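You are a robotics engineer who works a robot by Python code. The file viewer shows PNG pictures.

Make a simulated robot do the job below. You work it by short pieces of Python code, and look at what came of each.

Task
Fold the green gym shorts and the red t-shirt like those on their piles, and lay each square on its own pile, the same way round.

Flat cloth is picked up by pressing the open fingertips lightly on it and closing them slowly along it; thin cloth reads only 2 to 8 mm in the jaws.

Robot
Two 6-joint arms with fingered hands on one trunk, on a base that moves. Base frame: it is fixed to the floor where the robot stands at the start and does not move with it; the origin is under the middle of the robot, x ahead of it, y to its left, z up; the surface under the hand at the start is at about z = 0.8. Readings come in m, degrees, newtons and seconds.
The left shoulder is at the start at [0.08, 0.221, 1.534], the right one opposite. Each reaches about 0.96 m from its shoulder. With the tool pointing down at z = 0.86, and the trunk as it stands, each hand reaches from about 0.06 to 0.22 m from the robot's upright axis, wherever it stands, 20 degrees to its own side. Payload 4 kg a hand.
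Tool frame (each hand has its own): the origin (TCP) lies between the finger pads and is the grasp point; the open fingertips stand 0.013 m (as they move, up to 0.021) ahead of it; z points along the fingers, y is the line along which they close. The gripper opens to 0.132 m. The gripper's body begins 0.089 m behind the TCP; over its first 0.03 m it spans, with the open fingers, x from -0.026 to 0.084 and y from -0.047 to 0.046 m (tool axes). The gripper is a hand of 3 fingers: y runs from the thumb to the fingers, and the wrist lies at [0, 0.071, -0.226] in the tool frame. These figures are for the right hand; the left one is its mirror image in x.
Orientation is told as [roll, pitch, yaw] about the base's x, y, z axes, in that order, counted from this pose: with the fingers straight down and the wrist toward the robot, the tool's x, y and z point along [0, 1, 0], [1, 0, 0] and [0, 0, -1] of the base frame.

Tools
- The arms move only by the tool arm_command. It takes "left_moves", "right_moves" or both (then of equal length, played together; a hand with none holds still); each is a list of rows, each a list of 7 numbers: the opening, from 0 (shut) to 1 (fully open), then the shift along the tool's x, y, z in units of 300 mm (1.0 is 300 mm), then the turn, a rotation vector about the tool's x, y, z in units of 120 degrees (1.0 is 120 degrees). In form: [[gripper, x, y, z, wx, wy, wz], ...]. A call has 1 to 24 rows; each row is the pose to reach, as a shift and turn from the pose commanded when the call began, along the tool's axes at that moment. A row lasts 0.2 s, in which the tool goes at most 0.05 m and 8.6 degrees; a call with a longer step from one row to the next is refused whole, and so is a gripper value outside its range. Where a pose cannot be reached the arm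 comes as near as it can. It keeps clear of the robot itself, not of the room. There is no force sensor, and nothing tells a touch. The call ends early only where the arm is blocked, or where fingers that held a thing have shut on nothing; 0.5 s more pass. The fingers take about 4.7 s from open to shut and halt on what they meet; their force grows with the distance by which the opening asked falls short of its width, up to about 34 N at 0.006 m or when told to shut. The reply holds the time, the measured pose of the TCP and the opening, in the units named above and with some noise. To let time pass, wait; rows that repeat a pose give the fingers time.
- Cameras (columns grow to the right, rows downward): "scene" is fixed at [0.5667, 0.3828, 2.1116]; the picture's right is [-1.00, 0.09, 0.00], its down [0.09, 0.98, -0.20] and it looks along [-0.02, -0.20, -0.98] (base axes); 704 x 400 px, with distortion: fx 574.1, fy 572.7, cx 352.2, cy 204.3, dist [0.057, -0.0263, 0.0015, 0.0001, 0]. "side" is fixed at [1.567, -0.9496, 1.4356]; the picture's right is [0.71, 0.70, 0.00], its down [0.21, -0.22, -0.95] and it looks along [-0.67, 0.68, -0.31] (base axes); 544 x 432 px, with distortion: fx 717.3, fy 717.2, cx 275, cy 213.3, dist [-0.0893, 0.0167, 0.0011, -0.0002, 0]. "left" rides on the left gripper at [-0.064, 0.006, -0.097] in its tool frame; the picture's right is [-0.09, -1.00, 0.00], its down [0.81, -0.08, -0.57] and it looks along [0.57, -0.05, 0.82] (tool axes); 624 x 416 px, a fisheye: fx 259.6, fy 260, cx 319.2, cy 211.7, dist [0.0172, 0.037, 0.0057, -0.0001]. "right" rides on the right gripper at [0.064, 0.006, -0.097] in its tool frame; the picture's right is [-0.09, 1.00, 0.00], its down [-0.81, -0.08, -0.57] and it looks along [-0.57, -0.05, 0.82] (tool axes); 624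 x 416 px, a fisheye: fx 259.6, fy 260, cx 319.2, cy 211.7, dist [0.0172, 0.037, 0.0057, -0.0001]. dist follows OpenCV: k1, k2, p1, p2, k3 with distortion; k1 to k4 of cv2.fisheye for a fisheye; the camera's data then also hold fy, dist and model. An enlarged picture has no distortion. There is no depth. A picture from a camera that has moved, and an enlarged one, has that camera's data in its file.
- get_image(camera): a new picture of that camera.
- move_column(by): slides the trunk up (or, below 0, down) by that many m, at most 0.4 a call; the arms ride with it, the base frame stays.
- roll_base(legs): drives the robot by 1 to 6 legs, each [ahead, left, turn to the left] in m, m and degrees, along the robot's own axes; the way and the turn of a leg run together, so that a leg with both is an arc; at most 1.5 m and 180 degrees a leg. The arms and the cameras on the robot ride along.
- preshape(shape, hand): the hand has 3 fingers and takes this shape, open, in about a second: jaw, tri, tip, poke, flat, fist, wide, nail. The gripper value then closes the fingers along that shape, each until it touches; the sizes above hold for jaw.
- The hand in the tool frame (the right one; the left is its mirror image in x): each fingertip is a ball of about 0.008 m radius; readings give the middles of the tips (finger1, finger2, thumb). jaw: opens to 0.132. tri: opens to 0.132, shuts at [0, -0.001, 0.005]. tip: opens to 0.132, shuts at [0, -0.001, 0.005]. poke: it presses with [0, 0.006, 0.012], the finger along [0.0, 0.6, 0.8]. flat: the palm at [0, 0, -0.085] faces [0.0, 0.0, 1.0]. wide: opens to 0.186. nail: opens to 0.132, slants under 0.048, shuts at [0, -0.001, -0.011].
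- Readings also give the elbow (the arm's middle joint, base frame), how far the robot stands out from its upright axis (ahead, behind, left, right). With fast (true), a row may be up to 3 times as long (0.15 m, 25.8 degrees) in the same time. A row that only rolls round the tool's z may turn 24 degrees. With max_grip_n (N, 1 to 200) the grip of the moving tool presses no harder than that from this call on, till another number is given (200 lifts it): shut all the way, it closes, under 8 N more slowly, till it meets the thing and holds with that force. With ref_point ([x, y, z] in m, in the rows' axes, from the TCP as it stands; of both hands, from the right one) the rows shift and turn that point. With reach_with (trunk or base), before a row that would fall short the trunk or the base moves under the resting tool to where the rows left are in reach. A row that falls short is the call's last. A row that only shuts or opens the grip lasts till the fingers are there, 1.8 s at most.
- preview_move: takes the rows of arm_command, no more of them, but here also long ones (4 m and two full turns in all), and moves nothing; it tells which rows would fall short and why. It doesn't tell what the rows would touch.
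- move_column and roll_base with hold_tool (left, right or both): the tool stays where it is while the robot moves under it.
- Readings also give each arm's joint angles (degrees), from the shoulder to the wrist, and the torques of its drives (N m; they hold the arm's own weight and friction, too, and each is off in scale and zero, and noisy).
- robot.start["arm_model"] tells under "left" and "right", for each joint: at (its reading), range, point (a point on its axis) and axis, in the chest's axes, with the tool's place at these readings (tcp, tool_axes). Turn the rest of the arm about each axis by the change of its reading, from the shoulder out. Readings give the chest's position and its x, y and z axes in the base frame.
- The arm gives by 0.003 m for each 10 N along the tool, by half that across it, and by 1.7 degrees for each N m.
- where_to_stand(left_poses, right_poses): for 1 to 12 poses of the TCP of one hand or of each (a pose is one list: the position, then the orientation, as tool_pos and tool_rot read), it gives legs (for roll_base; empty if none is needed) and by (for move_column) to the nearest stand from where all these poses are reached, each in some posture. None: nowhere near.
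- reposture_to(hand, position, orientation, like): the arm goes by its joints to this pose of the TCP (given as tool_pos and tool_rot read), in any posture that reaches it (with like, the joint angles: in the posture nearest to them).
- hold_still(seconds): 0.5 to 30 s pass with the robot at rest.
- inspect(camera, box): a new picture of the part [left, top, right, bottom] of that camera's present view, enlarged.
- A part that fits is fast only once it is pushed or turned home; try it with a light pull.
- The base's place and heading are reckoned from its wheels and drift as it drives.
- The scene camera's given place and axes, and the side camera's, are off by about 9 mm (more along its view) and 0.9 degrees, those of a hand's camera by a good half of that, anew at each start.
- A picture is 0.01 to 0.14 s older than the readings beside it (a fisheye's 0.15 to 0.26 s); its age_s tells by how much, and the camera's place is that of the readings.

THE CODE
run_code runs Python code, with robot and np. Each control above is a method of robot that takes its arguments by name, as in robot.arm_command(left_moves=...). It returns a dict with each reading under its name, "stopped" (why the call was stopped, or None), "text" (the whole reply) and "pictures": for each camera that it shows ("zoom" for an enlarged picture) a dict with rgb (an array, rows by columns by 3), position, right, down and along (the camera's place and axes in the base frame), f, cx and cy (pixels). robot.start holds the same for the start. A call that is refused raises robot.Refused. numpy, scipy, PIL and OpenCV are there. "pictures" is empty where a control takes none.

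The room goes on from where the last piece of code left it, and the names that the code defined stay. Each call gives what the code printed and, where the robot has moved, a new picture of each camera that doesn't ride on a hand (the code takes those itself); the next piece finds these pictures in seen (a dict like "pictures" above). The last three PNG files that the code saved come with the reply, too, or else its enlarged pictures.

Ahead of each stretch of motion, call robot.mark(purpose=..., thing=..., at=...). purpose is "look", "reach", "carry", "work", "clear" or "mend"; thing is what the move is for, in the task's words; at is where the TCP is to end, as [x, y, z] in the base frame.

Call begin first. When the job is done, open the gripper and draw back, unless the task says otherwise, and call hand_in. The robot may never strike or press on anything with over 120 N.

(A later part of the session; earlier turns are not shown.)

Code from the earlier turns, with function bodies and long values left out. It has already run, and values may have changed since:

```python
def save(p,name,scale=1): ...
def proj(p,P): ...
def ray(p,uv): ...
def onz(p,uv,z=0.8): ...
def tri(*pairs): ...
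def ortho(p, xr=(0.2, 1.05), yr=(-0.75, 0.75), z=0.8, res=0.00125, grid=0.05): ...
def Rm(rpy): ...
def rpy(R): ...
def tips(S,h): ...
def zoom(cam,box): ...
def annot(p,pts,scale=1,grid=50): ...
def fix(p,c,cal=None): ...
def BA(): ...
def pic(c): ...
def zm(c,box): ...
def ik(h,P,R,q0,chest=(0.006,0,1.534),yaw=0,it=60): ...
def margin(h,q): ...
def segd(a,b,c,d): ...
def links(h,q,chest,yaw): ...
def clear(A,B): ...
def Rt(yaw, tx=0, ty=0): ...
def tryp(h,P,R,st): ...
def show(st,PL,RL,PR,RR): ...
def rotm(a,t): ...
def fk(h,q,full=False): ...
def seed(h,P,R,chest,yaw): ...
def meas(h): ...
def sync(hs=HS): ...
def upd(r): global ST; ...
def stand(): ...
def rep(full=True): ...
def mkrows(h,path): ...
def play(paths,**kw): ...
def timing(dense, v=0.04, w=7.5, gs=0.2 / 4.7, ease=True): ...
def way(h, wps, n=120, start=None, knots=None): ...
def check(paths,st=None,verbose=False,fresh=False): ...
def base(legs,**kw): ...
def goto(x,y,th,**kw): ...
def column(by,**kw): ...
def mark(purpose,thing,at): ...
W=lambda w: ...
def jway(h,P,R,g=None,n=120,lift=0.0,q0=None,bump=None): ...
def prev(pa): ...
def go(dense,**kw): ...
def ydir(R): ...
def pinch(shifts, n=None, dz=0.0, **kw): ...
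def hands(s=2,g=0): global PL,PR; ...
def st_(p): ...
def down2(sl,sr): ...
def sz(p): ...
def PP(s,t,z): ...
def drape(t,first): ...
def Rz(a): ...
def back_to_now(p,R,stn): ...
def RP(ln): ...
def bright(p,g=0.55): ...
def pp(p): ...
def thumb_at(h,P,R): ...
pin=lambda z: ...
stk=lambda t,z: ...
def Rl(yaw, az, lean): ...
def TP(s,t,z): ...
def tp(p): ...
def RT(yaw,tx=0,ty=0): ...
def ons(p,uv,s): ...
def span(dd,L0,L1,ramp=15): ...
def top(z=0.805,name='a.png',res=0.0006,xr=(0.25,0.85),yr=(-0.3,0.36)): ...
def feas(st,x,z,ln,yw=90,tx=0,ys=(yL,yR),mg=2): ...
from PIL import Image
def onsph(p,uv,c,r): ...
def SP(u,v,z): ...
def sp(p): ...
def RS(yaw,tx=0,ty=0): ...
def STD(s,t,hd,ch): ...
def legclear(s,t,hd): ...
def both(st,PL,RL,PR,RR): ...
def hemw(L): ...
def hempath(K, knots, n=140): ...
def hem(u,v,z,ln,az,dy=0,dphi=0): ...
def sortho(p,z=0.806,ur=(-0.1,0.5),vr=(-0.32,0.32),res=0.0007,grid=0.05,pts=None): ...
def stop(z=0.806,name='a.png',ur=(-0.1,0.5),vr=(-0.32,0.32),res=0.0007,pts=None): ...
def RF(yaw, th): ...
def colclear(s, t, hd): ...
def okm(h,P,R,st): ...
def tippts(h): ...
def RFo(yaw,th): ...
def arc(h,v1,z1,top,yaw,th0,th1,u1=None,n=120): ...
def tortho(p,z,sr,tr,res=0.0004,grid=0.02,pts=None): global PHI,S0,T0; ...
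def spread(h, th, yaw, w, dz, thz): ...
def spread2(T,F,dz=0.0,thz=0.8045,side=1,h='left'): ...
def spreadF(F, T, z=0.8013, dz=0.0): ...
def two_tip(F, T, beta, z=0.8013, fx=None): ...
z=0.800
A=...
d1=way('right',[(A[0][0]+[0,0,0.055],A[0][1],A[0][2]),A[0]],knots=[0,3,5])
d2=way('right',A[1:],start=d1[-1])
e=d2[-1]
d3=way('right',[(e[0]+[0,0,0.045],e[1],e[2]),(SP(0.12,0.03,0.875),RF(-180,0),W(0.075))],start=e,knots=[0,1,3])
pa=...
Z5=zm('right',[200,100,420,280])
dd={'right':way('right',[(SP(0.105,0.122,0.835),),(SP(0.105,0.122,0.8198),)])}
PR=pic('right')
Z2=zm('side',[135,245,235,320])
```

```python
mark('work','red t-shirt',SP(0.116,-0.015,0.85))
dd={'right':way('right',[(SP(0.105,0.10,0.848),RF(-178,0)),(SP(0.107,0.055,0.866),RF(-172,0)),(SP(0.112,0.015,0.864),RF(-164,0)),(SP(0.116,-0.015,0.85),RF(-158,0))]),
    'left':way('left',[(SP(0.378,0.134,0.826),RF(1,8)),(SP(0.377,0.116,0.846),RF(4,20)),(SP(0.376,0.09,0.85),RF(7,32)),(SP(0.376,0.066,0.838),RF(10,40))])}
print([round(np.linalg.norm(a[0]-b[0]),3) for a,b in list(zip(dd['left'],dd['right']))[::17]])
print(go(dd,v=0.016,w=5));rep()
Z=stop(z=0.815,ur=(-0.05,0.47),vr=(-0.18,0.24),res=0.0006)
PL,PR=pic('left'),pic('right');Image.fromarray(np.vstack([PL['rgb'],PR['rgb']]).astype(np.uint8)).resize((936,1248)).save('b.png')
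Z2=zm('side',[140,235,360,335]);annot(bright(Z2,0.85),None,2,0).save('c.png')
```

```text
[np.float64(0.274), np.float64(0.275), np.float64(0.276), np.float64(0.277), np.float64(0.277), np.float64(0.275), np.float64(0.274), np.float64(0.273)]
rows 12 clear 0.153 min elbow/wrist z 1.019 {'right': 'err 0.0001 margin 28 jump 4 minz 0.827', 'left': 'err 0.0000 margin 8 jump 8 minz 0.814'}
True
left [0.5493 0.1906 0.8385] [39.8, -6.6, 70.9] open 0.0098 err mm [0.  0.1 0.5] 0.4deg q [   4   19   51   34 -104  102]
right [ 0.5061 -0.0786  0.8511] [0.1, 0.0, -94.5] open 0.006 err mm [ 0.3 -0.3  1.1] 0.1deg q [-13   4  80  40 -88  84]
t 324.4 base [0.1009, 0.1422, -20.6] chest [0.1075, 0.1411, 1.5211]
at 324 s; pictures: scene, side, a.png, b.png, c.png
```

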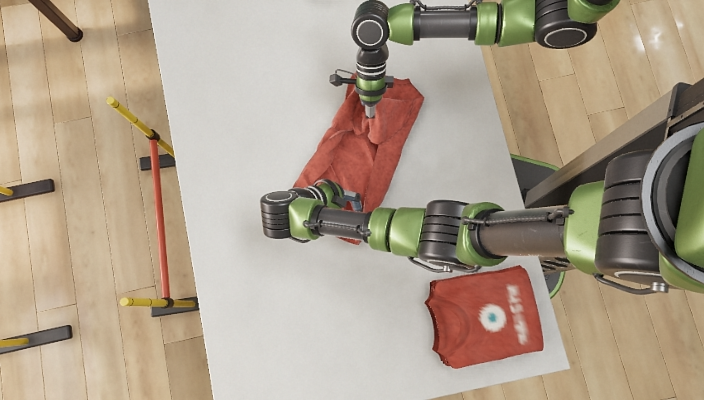

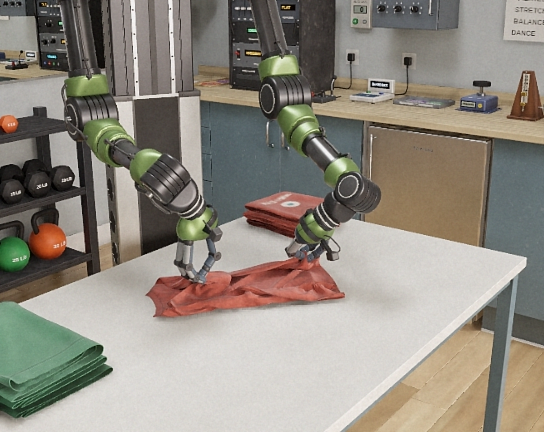

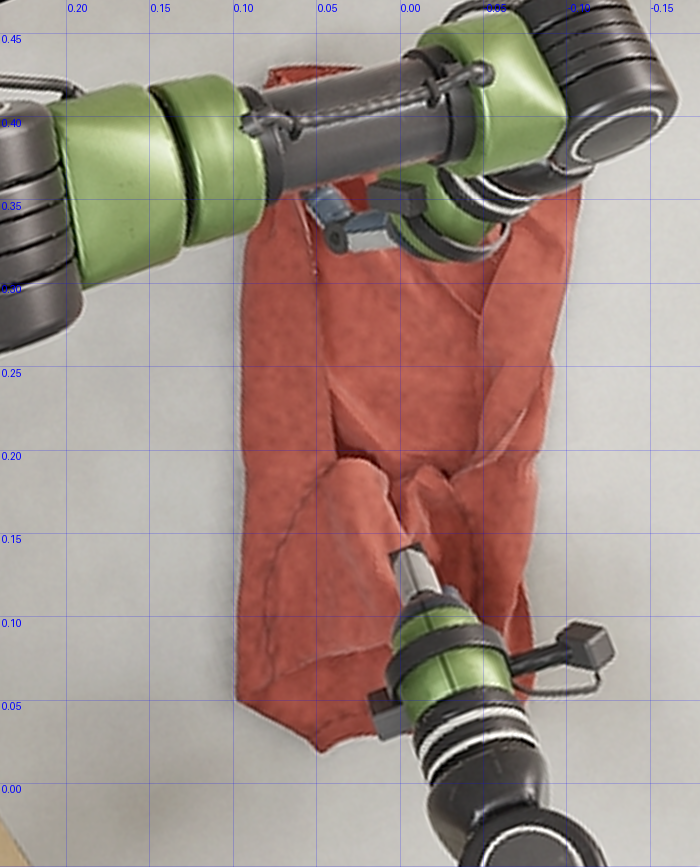

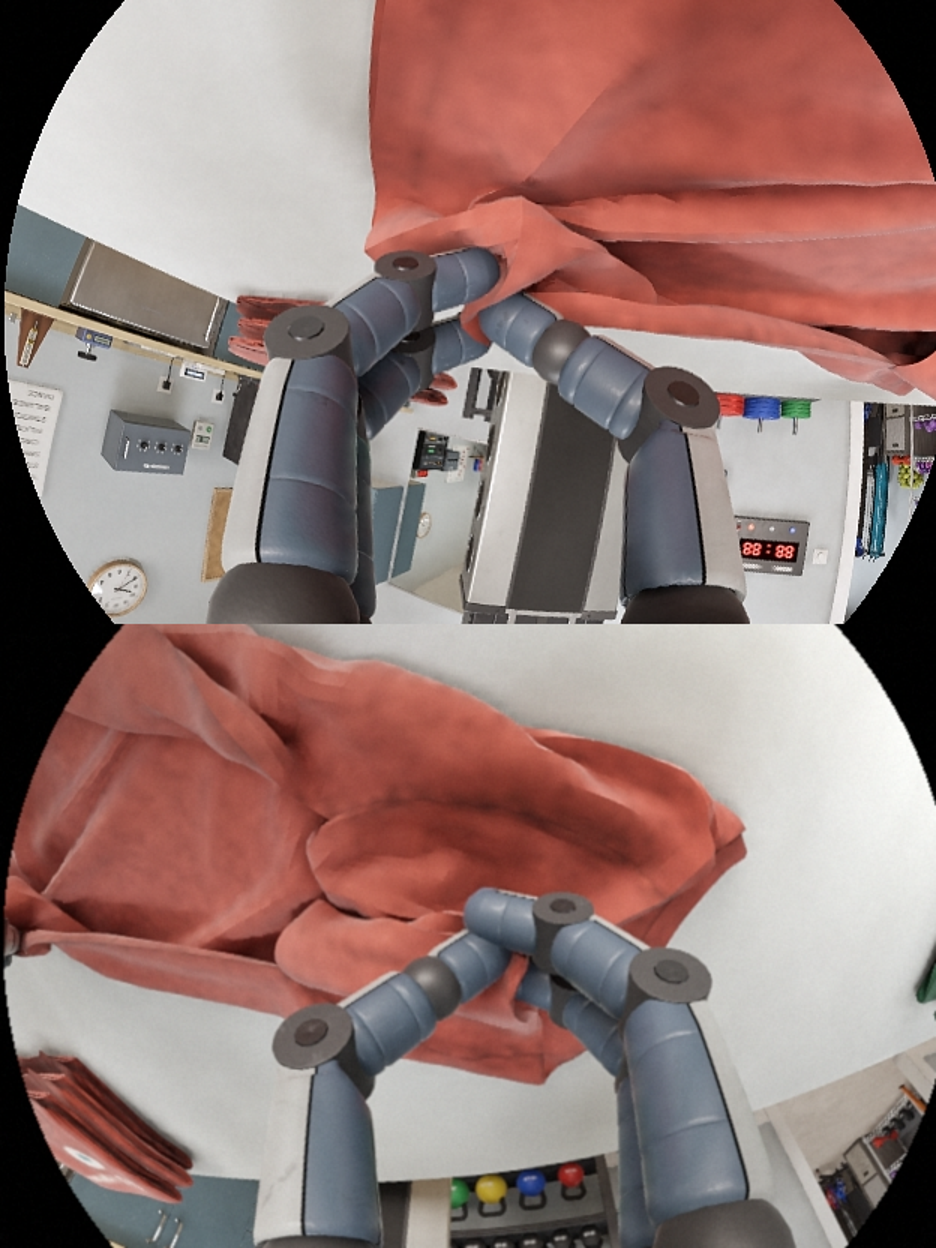

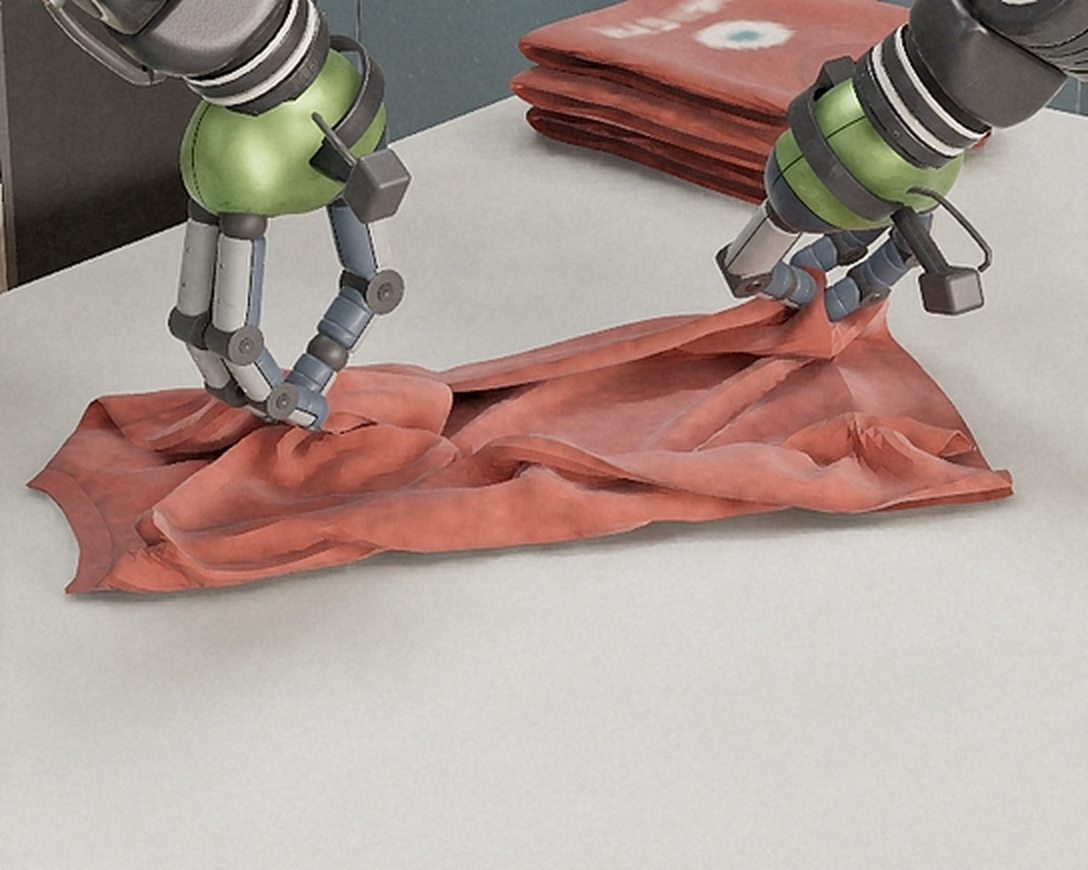

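```python
import inspect as _i
rep()
```

```text
left [0.5493 0.1906 0.8385] [39.8, -6.6, 70.9] open 0.0098 err mm [0.  0.1 0.5] 0.4deg q [   4   19   51   34 -104  102]
right [ 0.5061 -0.0786  0.8511] [0.1, 0.0, -94.5] open 0.006 err mm [ 0.3 -0.3  1.1] 0.1deg q [-13   4  80  40 -88  84]
t 324.4 base [0.1009, 0.1422, -20.6] chest [0.1075, 0.1411, 1.5211]
at 324 s; pictures: none, as the robot has not moved
```

```python
Z=stop(0.81,'a.png',ur=(-0.08,0.5),vr=(-0.2,0.2),res=0.0006)
p=pic('side');cs=proj(p,np.array([SP(u,v,z) for u in(-0.05,0.47) for v in(-0.15,0.15) for z in (0.8,0.9)]));b=[cs[:,0].min(),cs[:,1].min(),cs[:,0].max(),cs[:,1].max()]
Z2=zm('side',b);Image.fromarray(bright(Z2,0.9)['rgb'].astype(np.uint8)).save('b.png')
Image.fromarray(pic('scene')['rgb']).save('c.png')
print(tippts('left'),tippts('right'))
```

```text
[array([0.385, 0.059, 0.829]), array([0.38 , 0.078, 0.844]), array([0.371, 0.065, 0.838])] [array([ 0.12 , -0.026,  0.849]), array([ 0.105, -0.006,  0.847]), array([ 0.118, -0.015,  0.851])]
at 324 s; pictures: a.png, b.png, c.png
```

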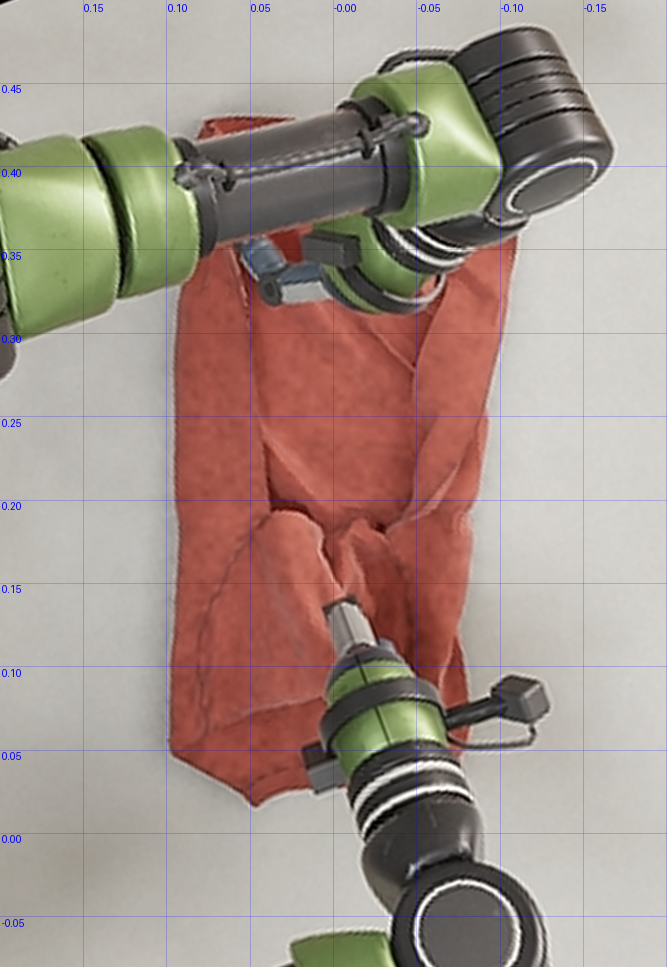

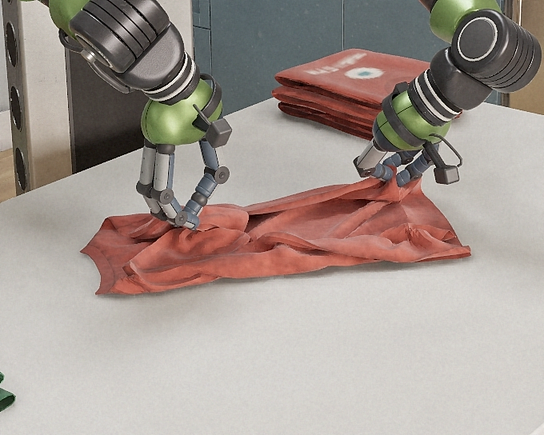

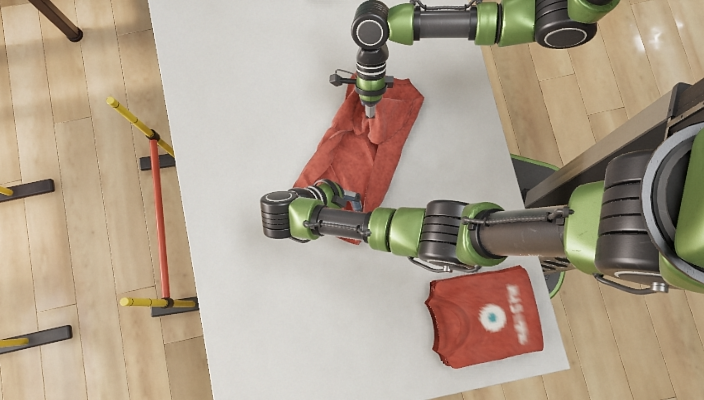

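```python
L=pic('left');R=pic('right')
Image.fromarray(L['rgb']).resize((1248,832),Image.BICUBIC).save('a.png');Image.fromarray(R['rgb']).resize((1248,832),Image.BICUBIC).save('b.png')
p=pic('side');cs=proj(p,np.array([SP(u,v,z) for u in(0.28,0.47) for v in(-0.12,0.12) for z in (0.8,0.87)]));b=[cs[:,0].min(),cs[:,1].min(),cs[:,0].max(),cs[:,1].max()]
Z2=zm('side',b);Image.fromarray(bright(Z2,0.9)['rgb'].astype(np.uint8)).resize((1088,864),Image.BICUBIC).save('c.png')
```

```text
at 324 s; pictures: a.png, b.png, c.png
```

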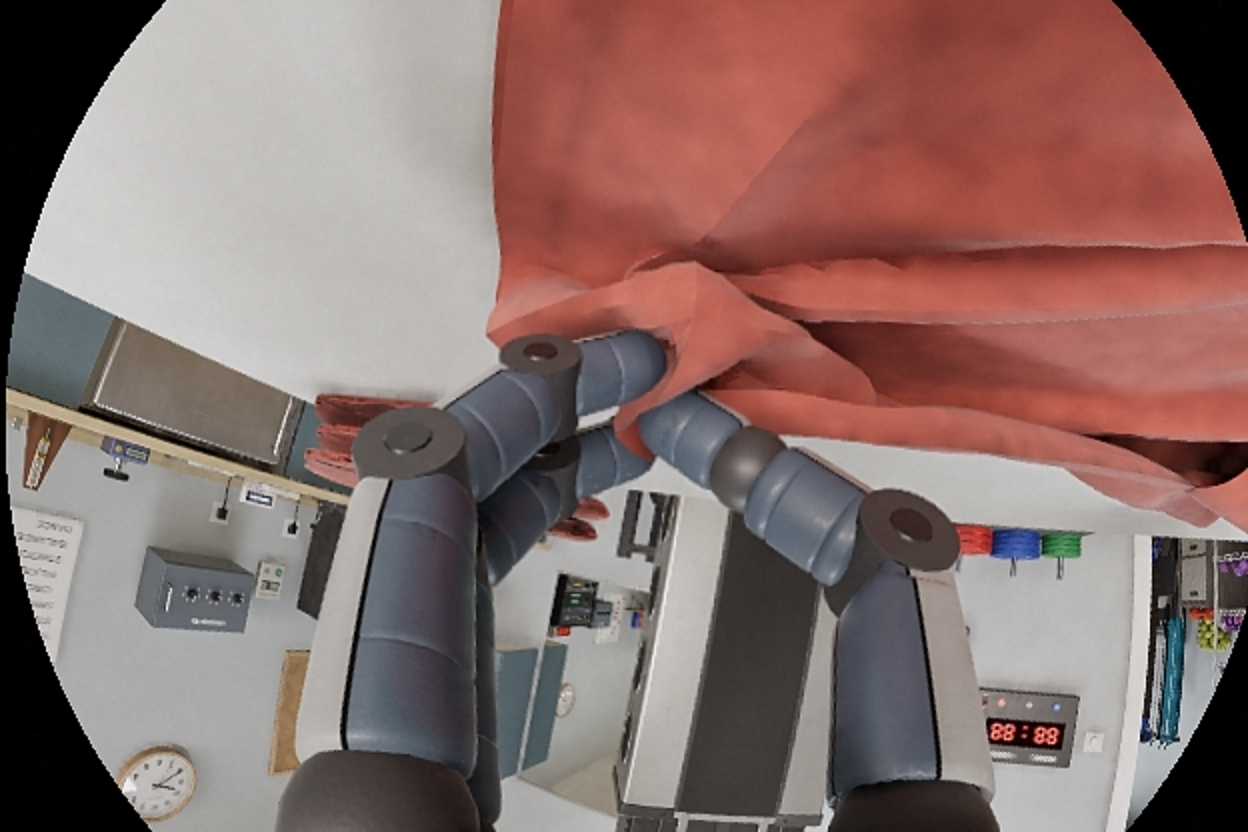

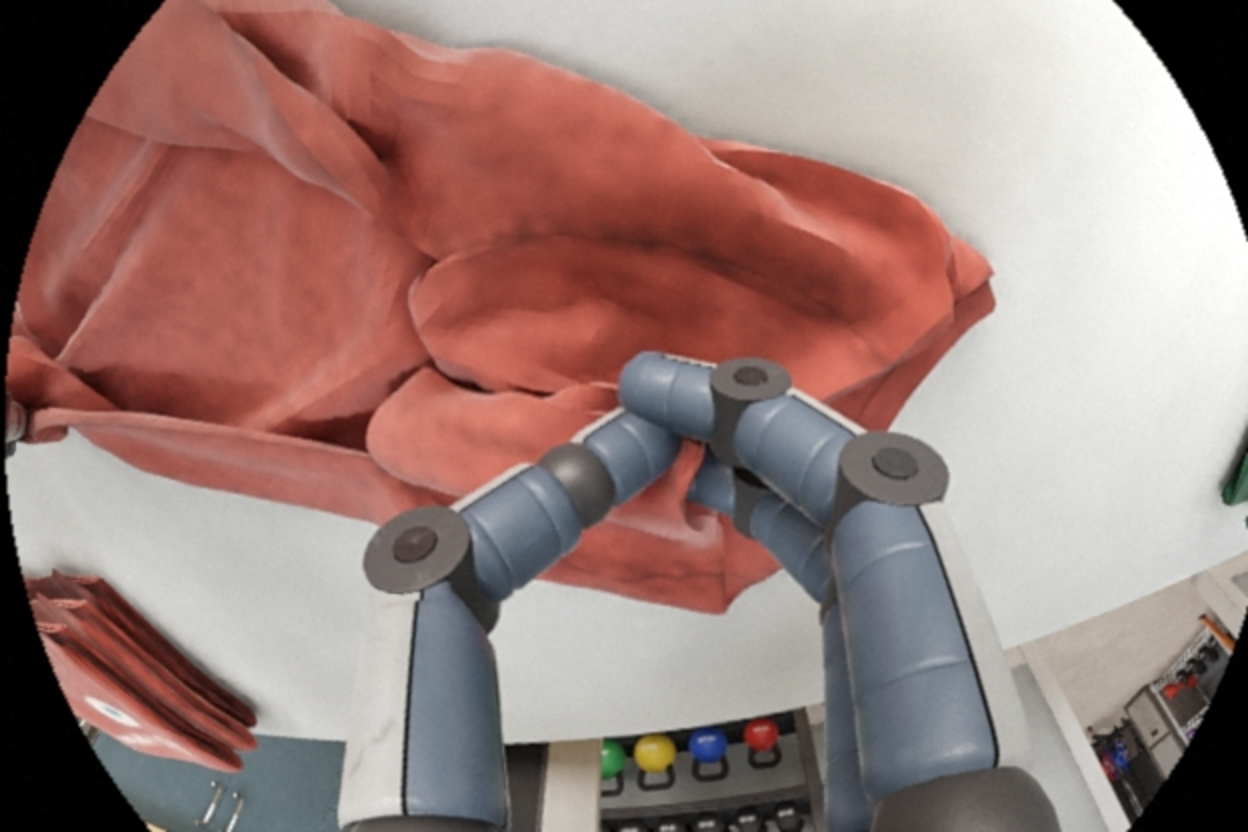

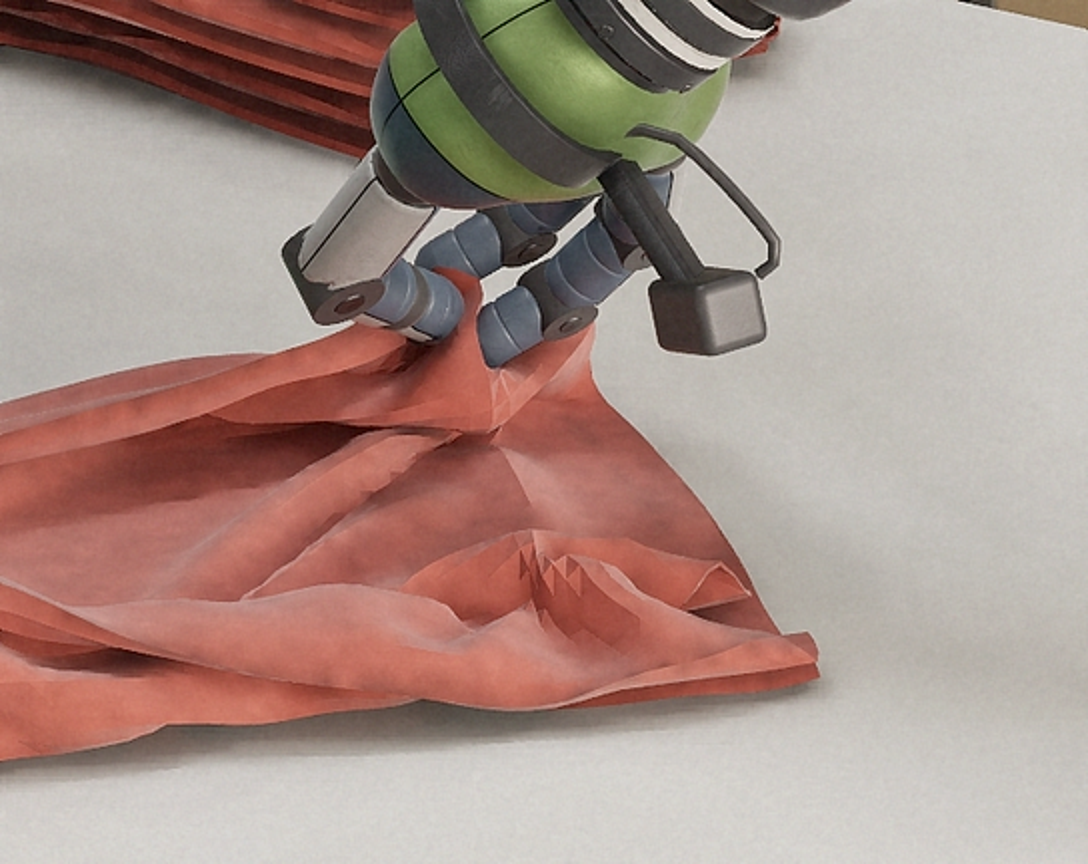

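```python
mark('work','red t-shirt',SP(0.116,-0.028,0.831))
dd={'right':way('right',[(SP(0.116,-0.027,0.846),RF(-158,0),0.0),(SP(0.116,-0.03,0.837),RF(-158,0),0.0)]),
    'left':way('left',[(SP(0.378,0.063,0.839),RF(10,42),0.0),(SP(0.379,0.061,0.839),RF(10,43),0.0)])}
go(dd,v=0.05)
mark('clear','red t-shirt',SP(0.116,-0.03,0.88))
dd={'right':way('right',[(SP(0.116,-0.03,0.831),RF(-158,0),W(0.025)),(SP(0.116,-0.03,0.829),RF(-158,0),W(0.06)),(SP(0.112,-0.025,0.89),RF(-150,0),W(0.062))],knots=[0,1,2.2,3.4]),
    'left':way('left',[(SP(0.379,0.061,0.839),RF(10,43),W(0.025)),(SP(0.379,0.055,0.846),RF(10,43),W(0.045)),(SP(0.379,0.035,0.89),RF(0,30),W(0.05))],knots=[0,1,2.2,3.4])}
go(dd,v=0.08)
rep()
def sidez(ur,vr,name,zr=(0.8,0.87),k=2):
    p=pic('side');cs=proj(p,np.array([SP(u,v,z) for u in ur for v in vr for z in zr]));b=[cs[:,0].min(),cs[:,1].min(),cs[:,0].max(),cs[:,1].max()]
    Z2=zm('side',b);Image.fromarray(bright(Z2,0.9)['rgb'].astype(np.uint8)).resize((544*k,432*k),Image.BICUBIC).save(name);return Z2
Z=stop(0.81,'a.png',ur=(-0.08,0.5),vr=(-0.2,0.2),res=0.0006)
Z2=sidez((0.0,0.45),(-0.12,0.12),'b.png')
L=pic('left');Image.fromarray(L['rgb']).resize((1248,832),Image.BICUBIC).save('c.png')
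```

```text
rows 1 clear 0.155 min elbow/wrist z 1.012 {'right': 'err 0.0000 margin 29 jump 7 minz 0.837', 'left': 'err 0.0001 margin 12 jump 11 minz 0.839'}
rows 15 clear 0.153 min elbow/wrist z 1.012 {'right': 'err 0.0002 margin 17 jump 5 minz 0.829', 'left': 'err 0.0002 margin 2 jump 12 minz 0.839'}
left [0.5786 0.1796 0.8902] [30.0, -0.3, 63.5] open 0.0476 err mm [0.2 0.3 0.2] 0.3deg q [   5   15   67   38 -114   96]
right [ 0.5132 -0.0869  0.8908] [0.1, 0.0, -86.6] open 0.0608 err mm [ 0.3 -0.5  0.8] 0.1deg q [-12   6  85  39 -98  81]
t 329.8 base [0.1009, 0.1422, -20.6] chest [0.1074, 0.1412, 1.5211]
at 330 s; pictures: scene, side, a.png, b.png, c.png
```

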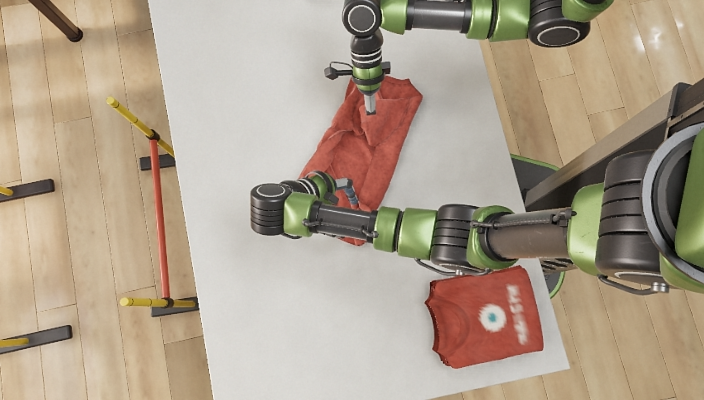

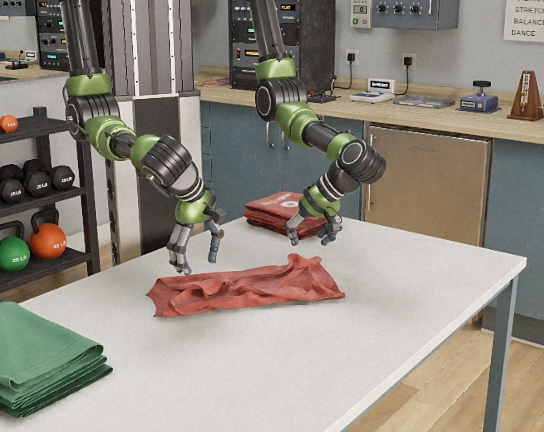

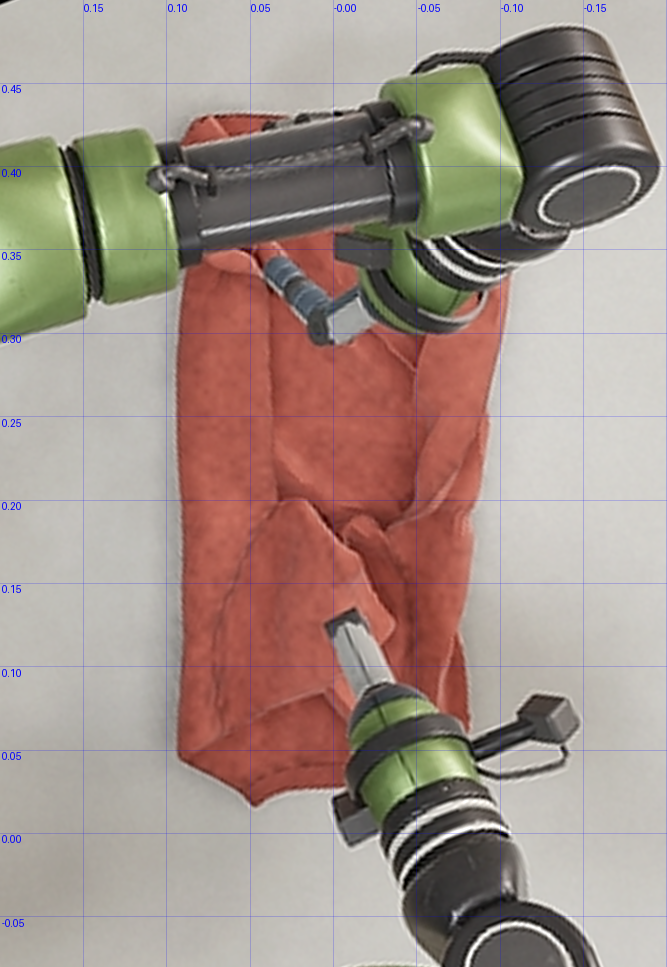

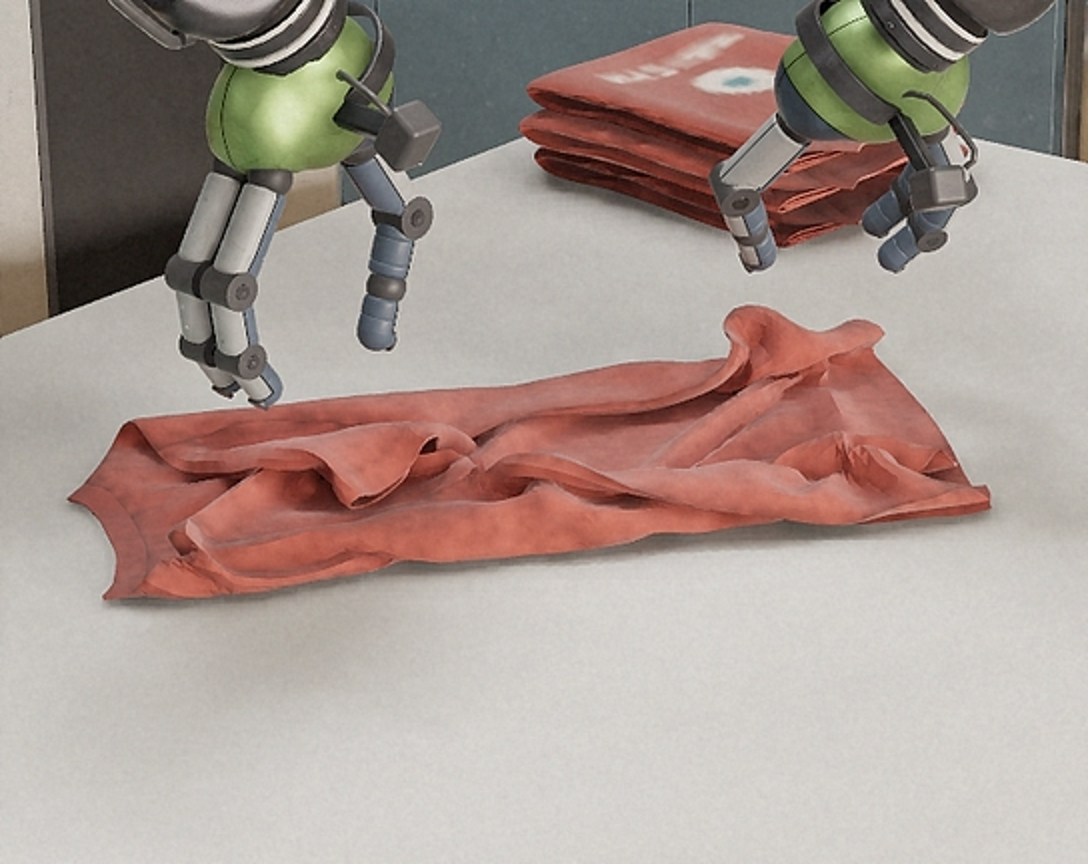

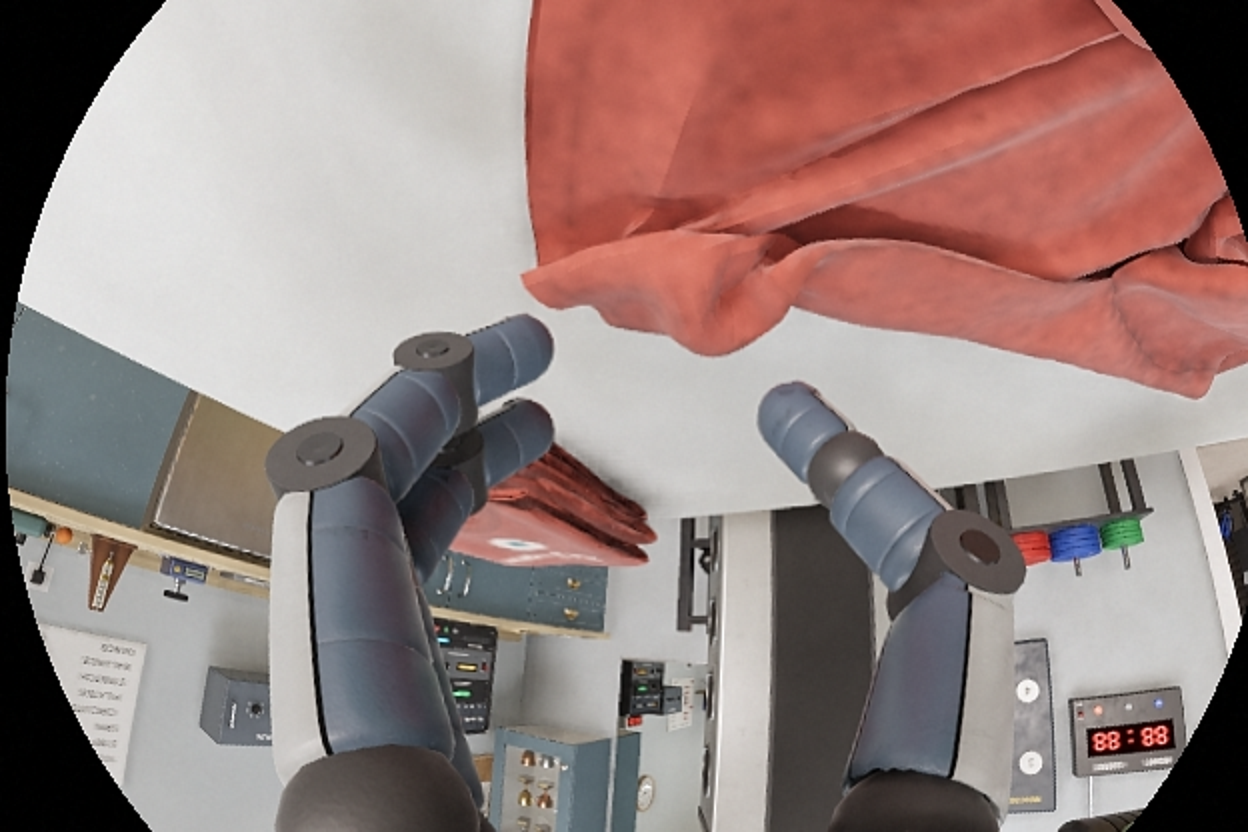

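```python
def t2(a,pa,b,pb):
    r=tri([(a,np.array(pa)/2),(b,np.array(pb)/2)]) if 'obs' in _i.signature(tri).parameters or len(_i.signature(tri).parameters)==1 else tri(a,np.array(pa)/2,b,np.array(pb)/2)
    return r
R=pic('right');Image.fromarray(R['rgb']).resize((1248,832),Image.BICUBIC).save('a.png')
Z3=sidez((0.28,0.46),(-0.12,0.12),'b.png')
ZL=zm('left',[230,80,450,200]);Image.fromarray(ZL['rgb']).resize((1248,832),Image.BICUBIC).save('c.png');print(ZL['rgb'].shape)
```

```text
(624, 624, 3)
at 330 s; pictures: a.png, b.png, c.png
```

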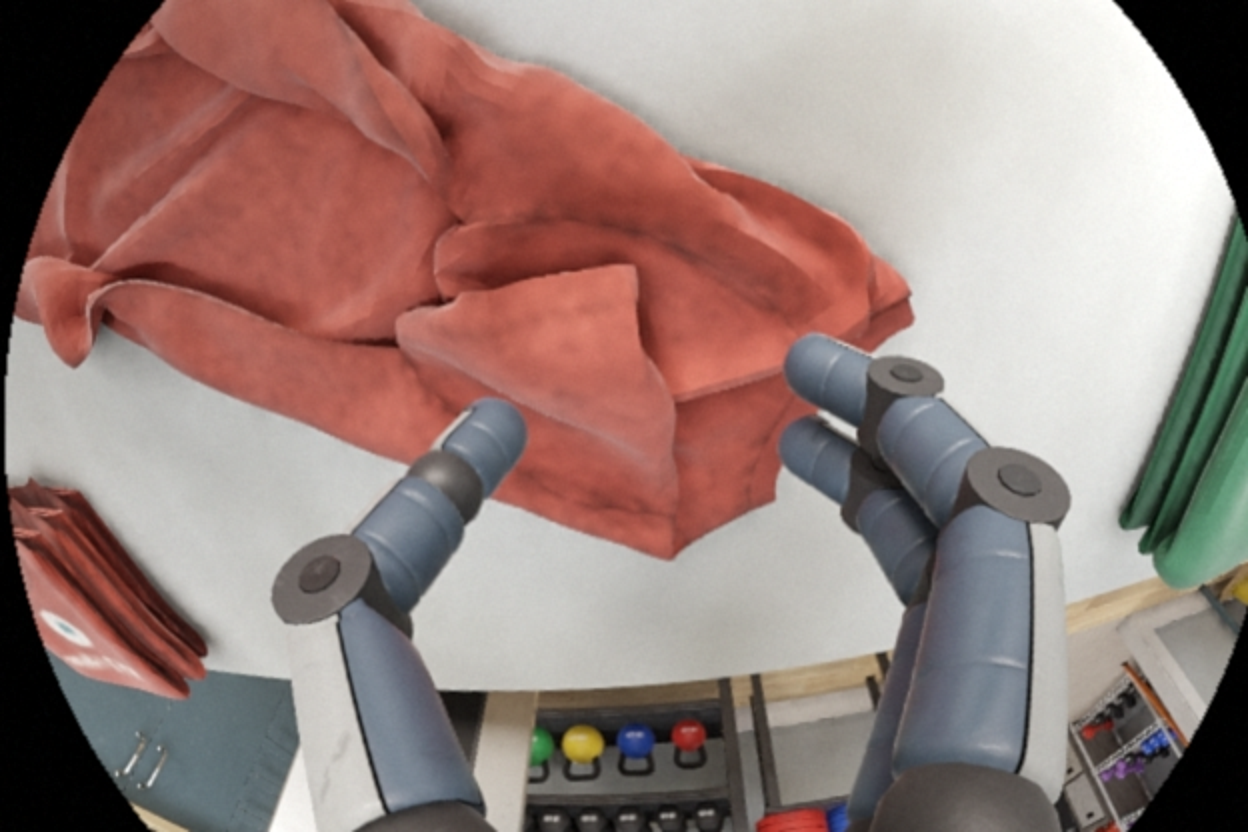

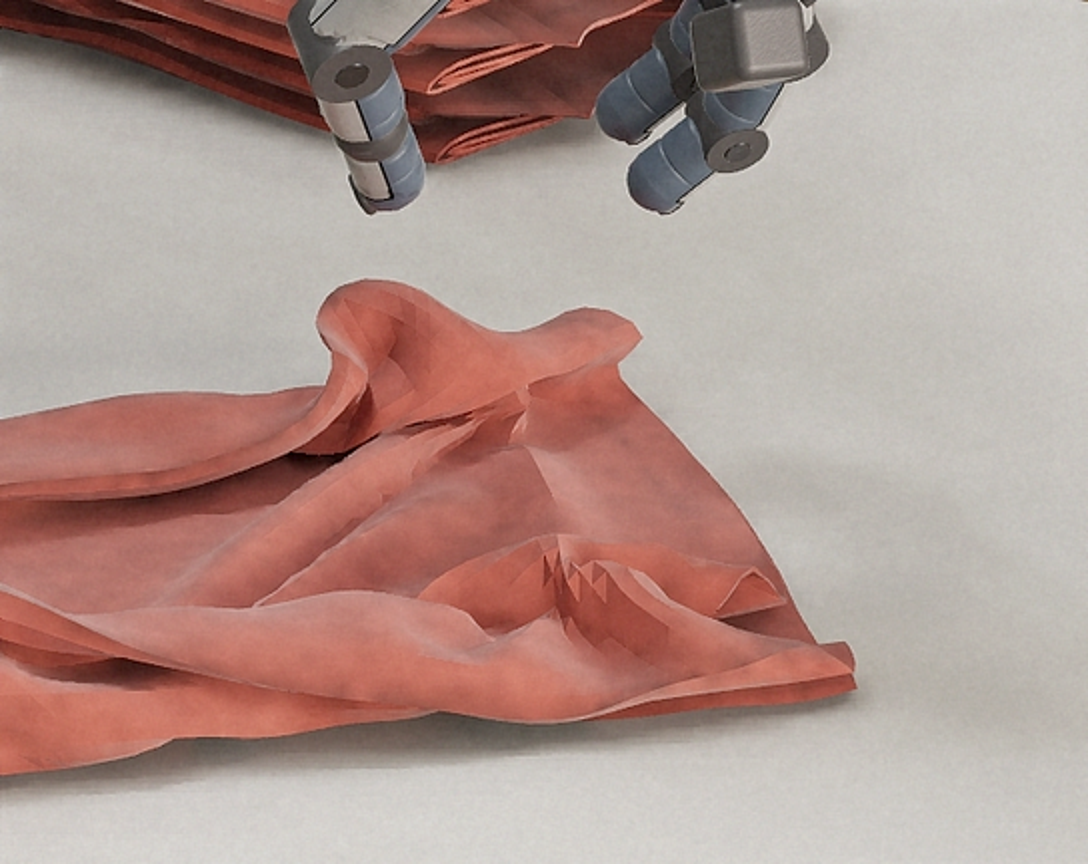

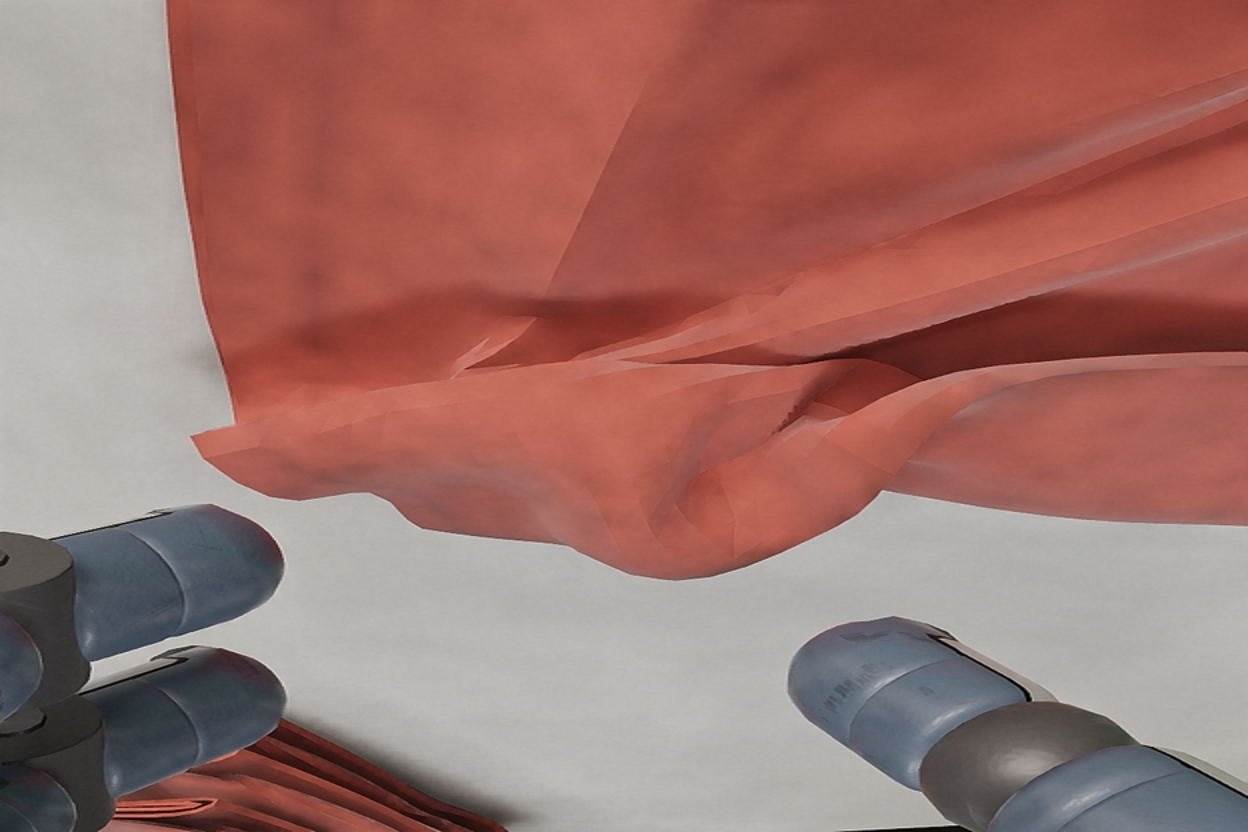

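```python
def T2(*prs):
    X,e=tri(*[(p,np.array(uv)/2) for p,uv in prs]);return sp(X).round(3),e
print('crest1',T2((Z3,(370,281)),(L,(715,355))))
print('crest1 R',T2((R,(75,365)),(L,(715,355))))
print('corner',T2((Z3,(641,335)),(L,(523,275))))
print('crest2',T2((Z3,(590,309)),(L,(565,305))))
print('foldbase',T2((Z3,(618,370)),(L,(538,265))))
print('hinge',T2((Z3,(528,385)),(L,(680,230))))
for nm,uv in [('A bump',(560,535)),('A tube',(752,567)),('A corner',(853,660)),('A seam',(540,722)),('A ridge',(370,592))]:
    print(nm,[sp(onz(Z3,np.array(uv)/2,z)).round(3) for z in (0.81,0.82,0.83)])
sortho(R,0.815,(-0.02,0.46),(-0.16,0.16),0.0005).save('a.png')
sortho(L,0.825,(0.2,0.48),(-0.1,0.16),0.0004).save('b.png')
```

```text
crest1 (array([0.359, 0.073, 0.845]), [0.002, 0.002])
crest1 R (array([0.355, 0.087, 0.837]), [0.0005, 0.0005])
corner (array([0.428, 0.068, 0.822]), [0.0022, 0.0022])
crest2 (array([0.412, 0.066, 0.834]), [0.0039, 0.0039])
foldbase (array([0.425, 0.076, 0.811]), [0.0022, 0.0022])
hinge (array([0.38 , 0.028, 0.833]), [0.0043, 0.0043])
A bump [array([ 0.373, -0.018,  0.81 ]), array([ 0.364, -0.039,  0.82 ]), array([ 0.355, -0.061,  0.83 ])]
A tube [array([ 0.409, -0.05 ,  0.81 ]), array([ 0.399, -0.071,  0.82 ]), array([ 0.389, -0.092,  0.83 ])]
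A corner [array([ 0.409, -0.106,  0.81 ]), array([ 0.399, -0.126,  0.82 ]), array([ 0.39 , -0.146,  0.83 ])]
A seam [array([ 0.33 , -0.113,  0.81 ]), array([ 0.321, -0.133,  0.82 ]), array([ 0.313, -0.153,  0.83 ])]
A ridge [array([ 0.319, -0.034,  0.81 ]), array([ 0.311, -0.055,  0.82 ]), array([ 0.303, -0.076,  0.83 ])]
at 330 s; pictures: a.png, b.png
```

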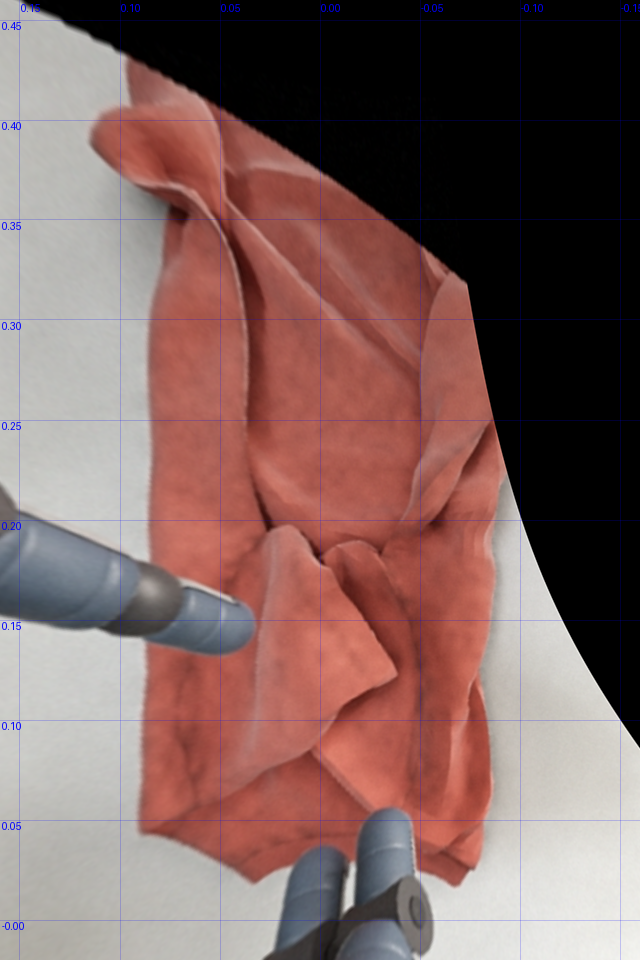

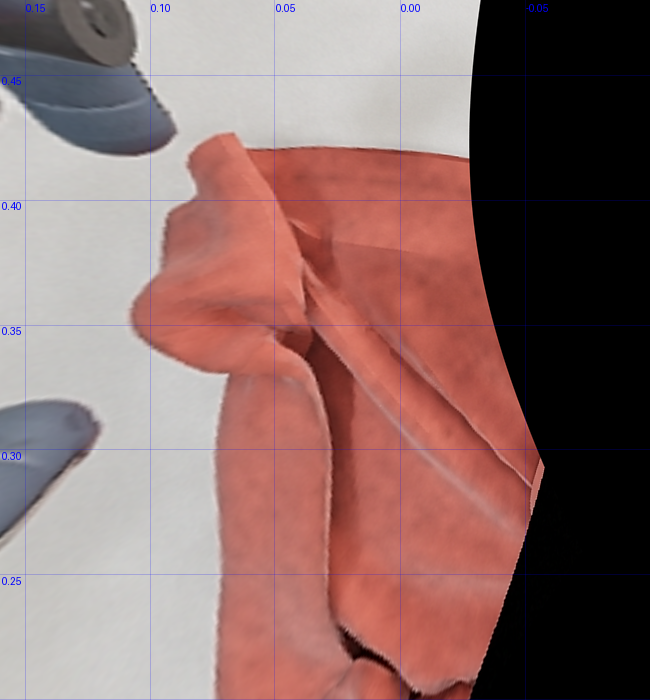

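```python
mark('work','red t-shirt',SP(0.38,0.005,0.823))
R0=RF(0,0);g=W(0.026)
dd={'left':way('left',[(SP(0.378,0.095,0.882),RF(0,8),g),(SP(0.377,0.127,0.85),R0,g),(SP(0.377,0.122,0.828),R0,g),(SP(0.377,0.103,0.827),R0,g)],knots=[0,1.2,2,2.6,3.1])}
go(dd,v=0.12)
dd={'left':way('left',[(SP(0.378,0.078,0.837),R0,g),(SP(0.379,0.053,0.844),R0,g),(SP(0.38,0.028,0.838),R0,g),(SP(0.381,0.01,0.827),R0,g)])}
go(dd,v=0.06)
rep()
Z3=sidez((0.28,0.46),(-0.12,0.12),'b.png');L=pic('left');Image.fromarray(L['rgb']).resize((1248,832),Image.BICUBIC).save('c.png')
R=pic('right');Image.fromarray(R['rgb']).resize((1248,832),Image.BICUBIC).save('a.png')
```

```text
rows 20 clear 0.159 min elbow/wrist z 1.053 {'left': 'err 0.0000 margin 3 jump 9 minz 0.827'}
rows 2 clear 0.169 min elbow/wrist z 1.053 {'left': 'err 0.0000 margin 20 jump 11 minz 0.827'}
left [0.6015 0.1702 0.8274] [0.2, -0.2, 63.4] open 0.0256 err mm [-0.1  0.2  0.4] 63.4deg q [  8   2  78  38 -91  74]
right [ 0.5129 -0.0867  0.8911] [0.2, -0.1, -86.7] open 0.0608 err mm [-0.  -0.3  1.1] 63.3deg q [-12   6  85  39 -98  81]
t 335.5 base [0.101, 0.1422, -20.6] chest [0.1068, 0.1414, 1.5211]
at 336 s; pictures: scene, side, b.png, c.png, a.png
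```

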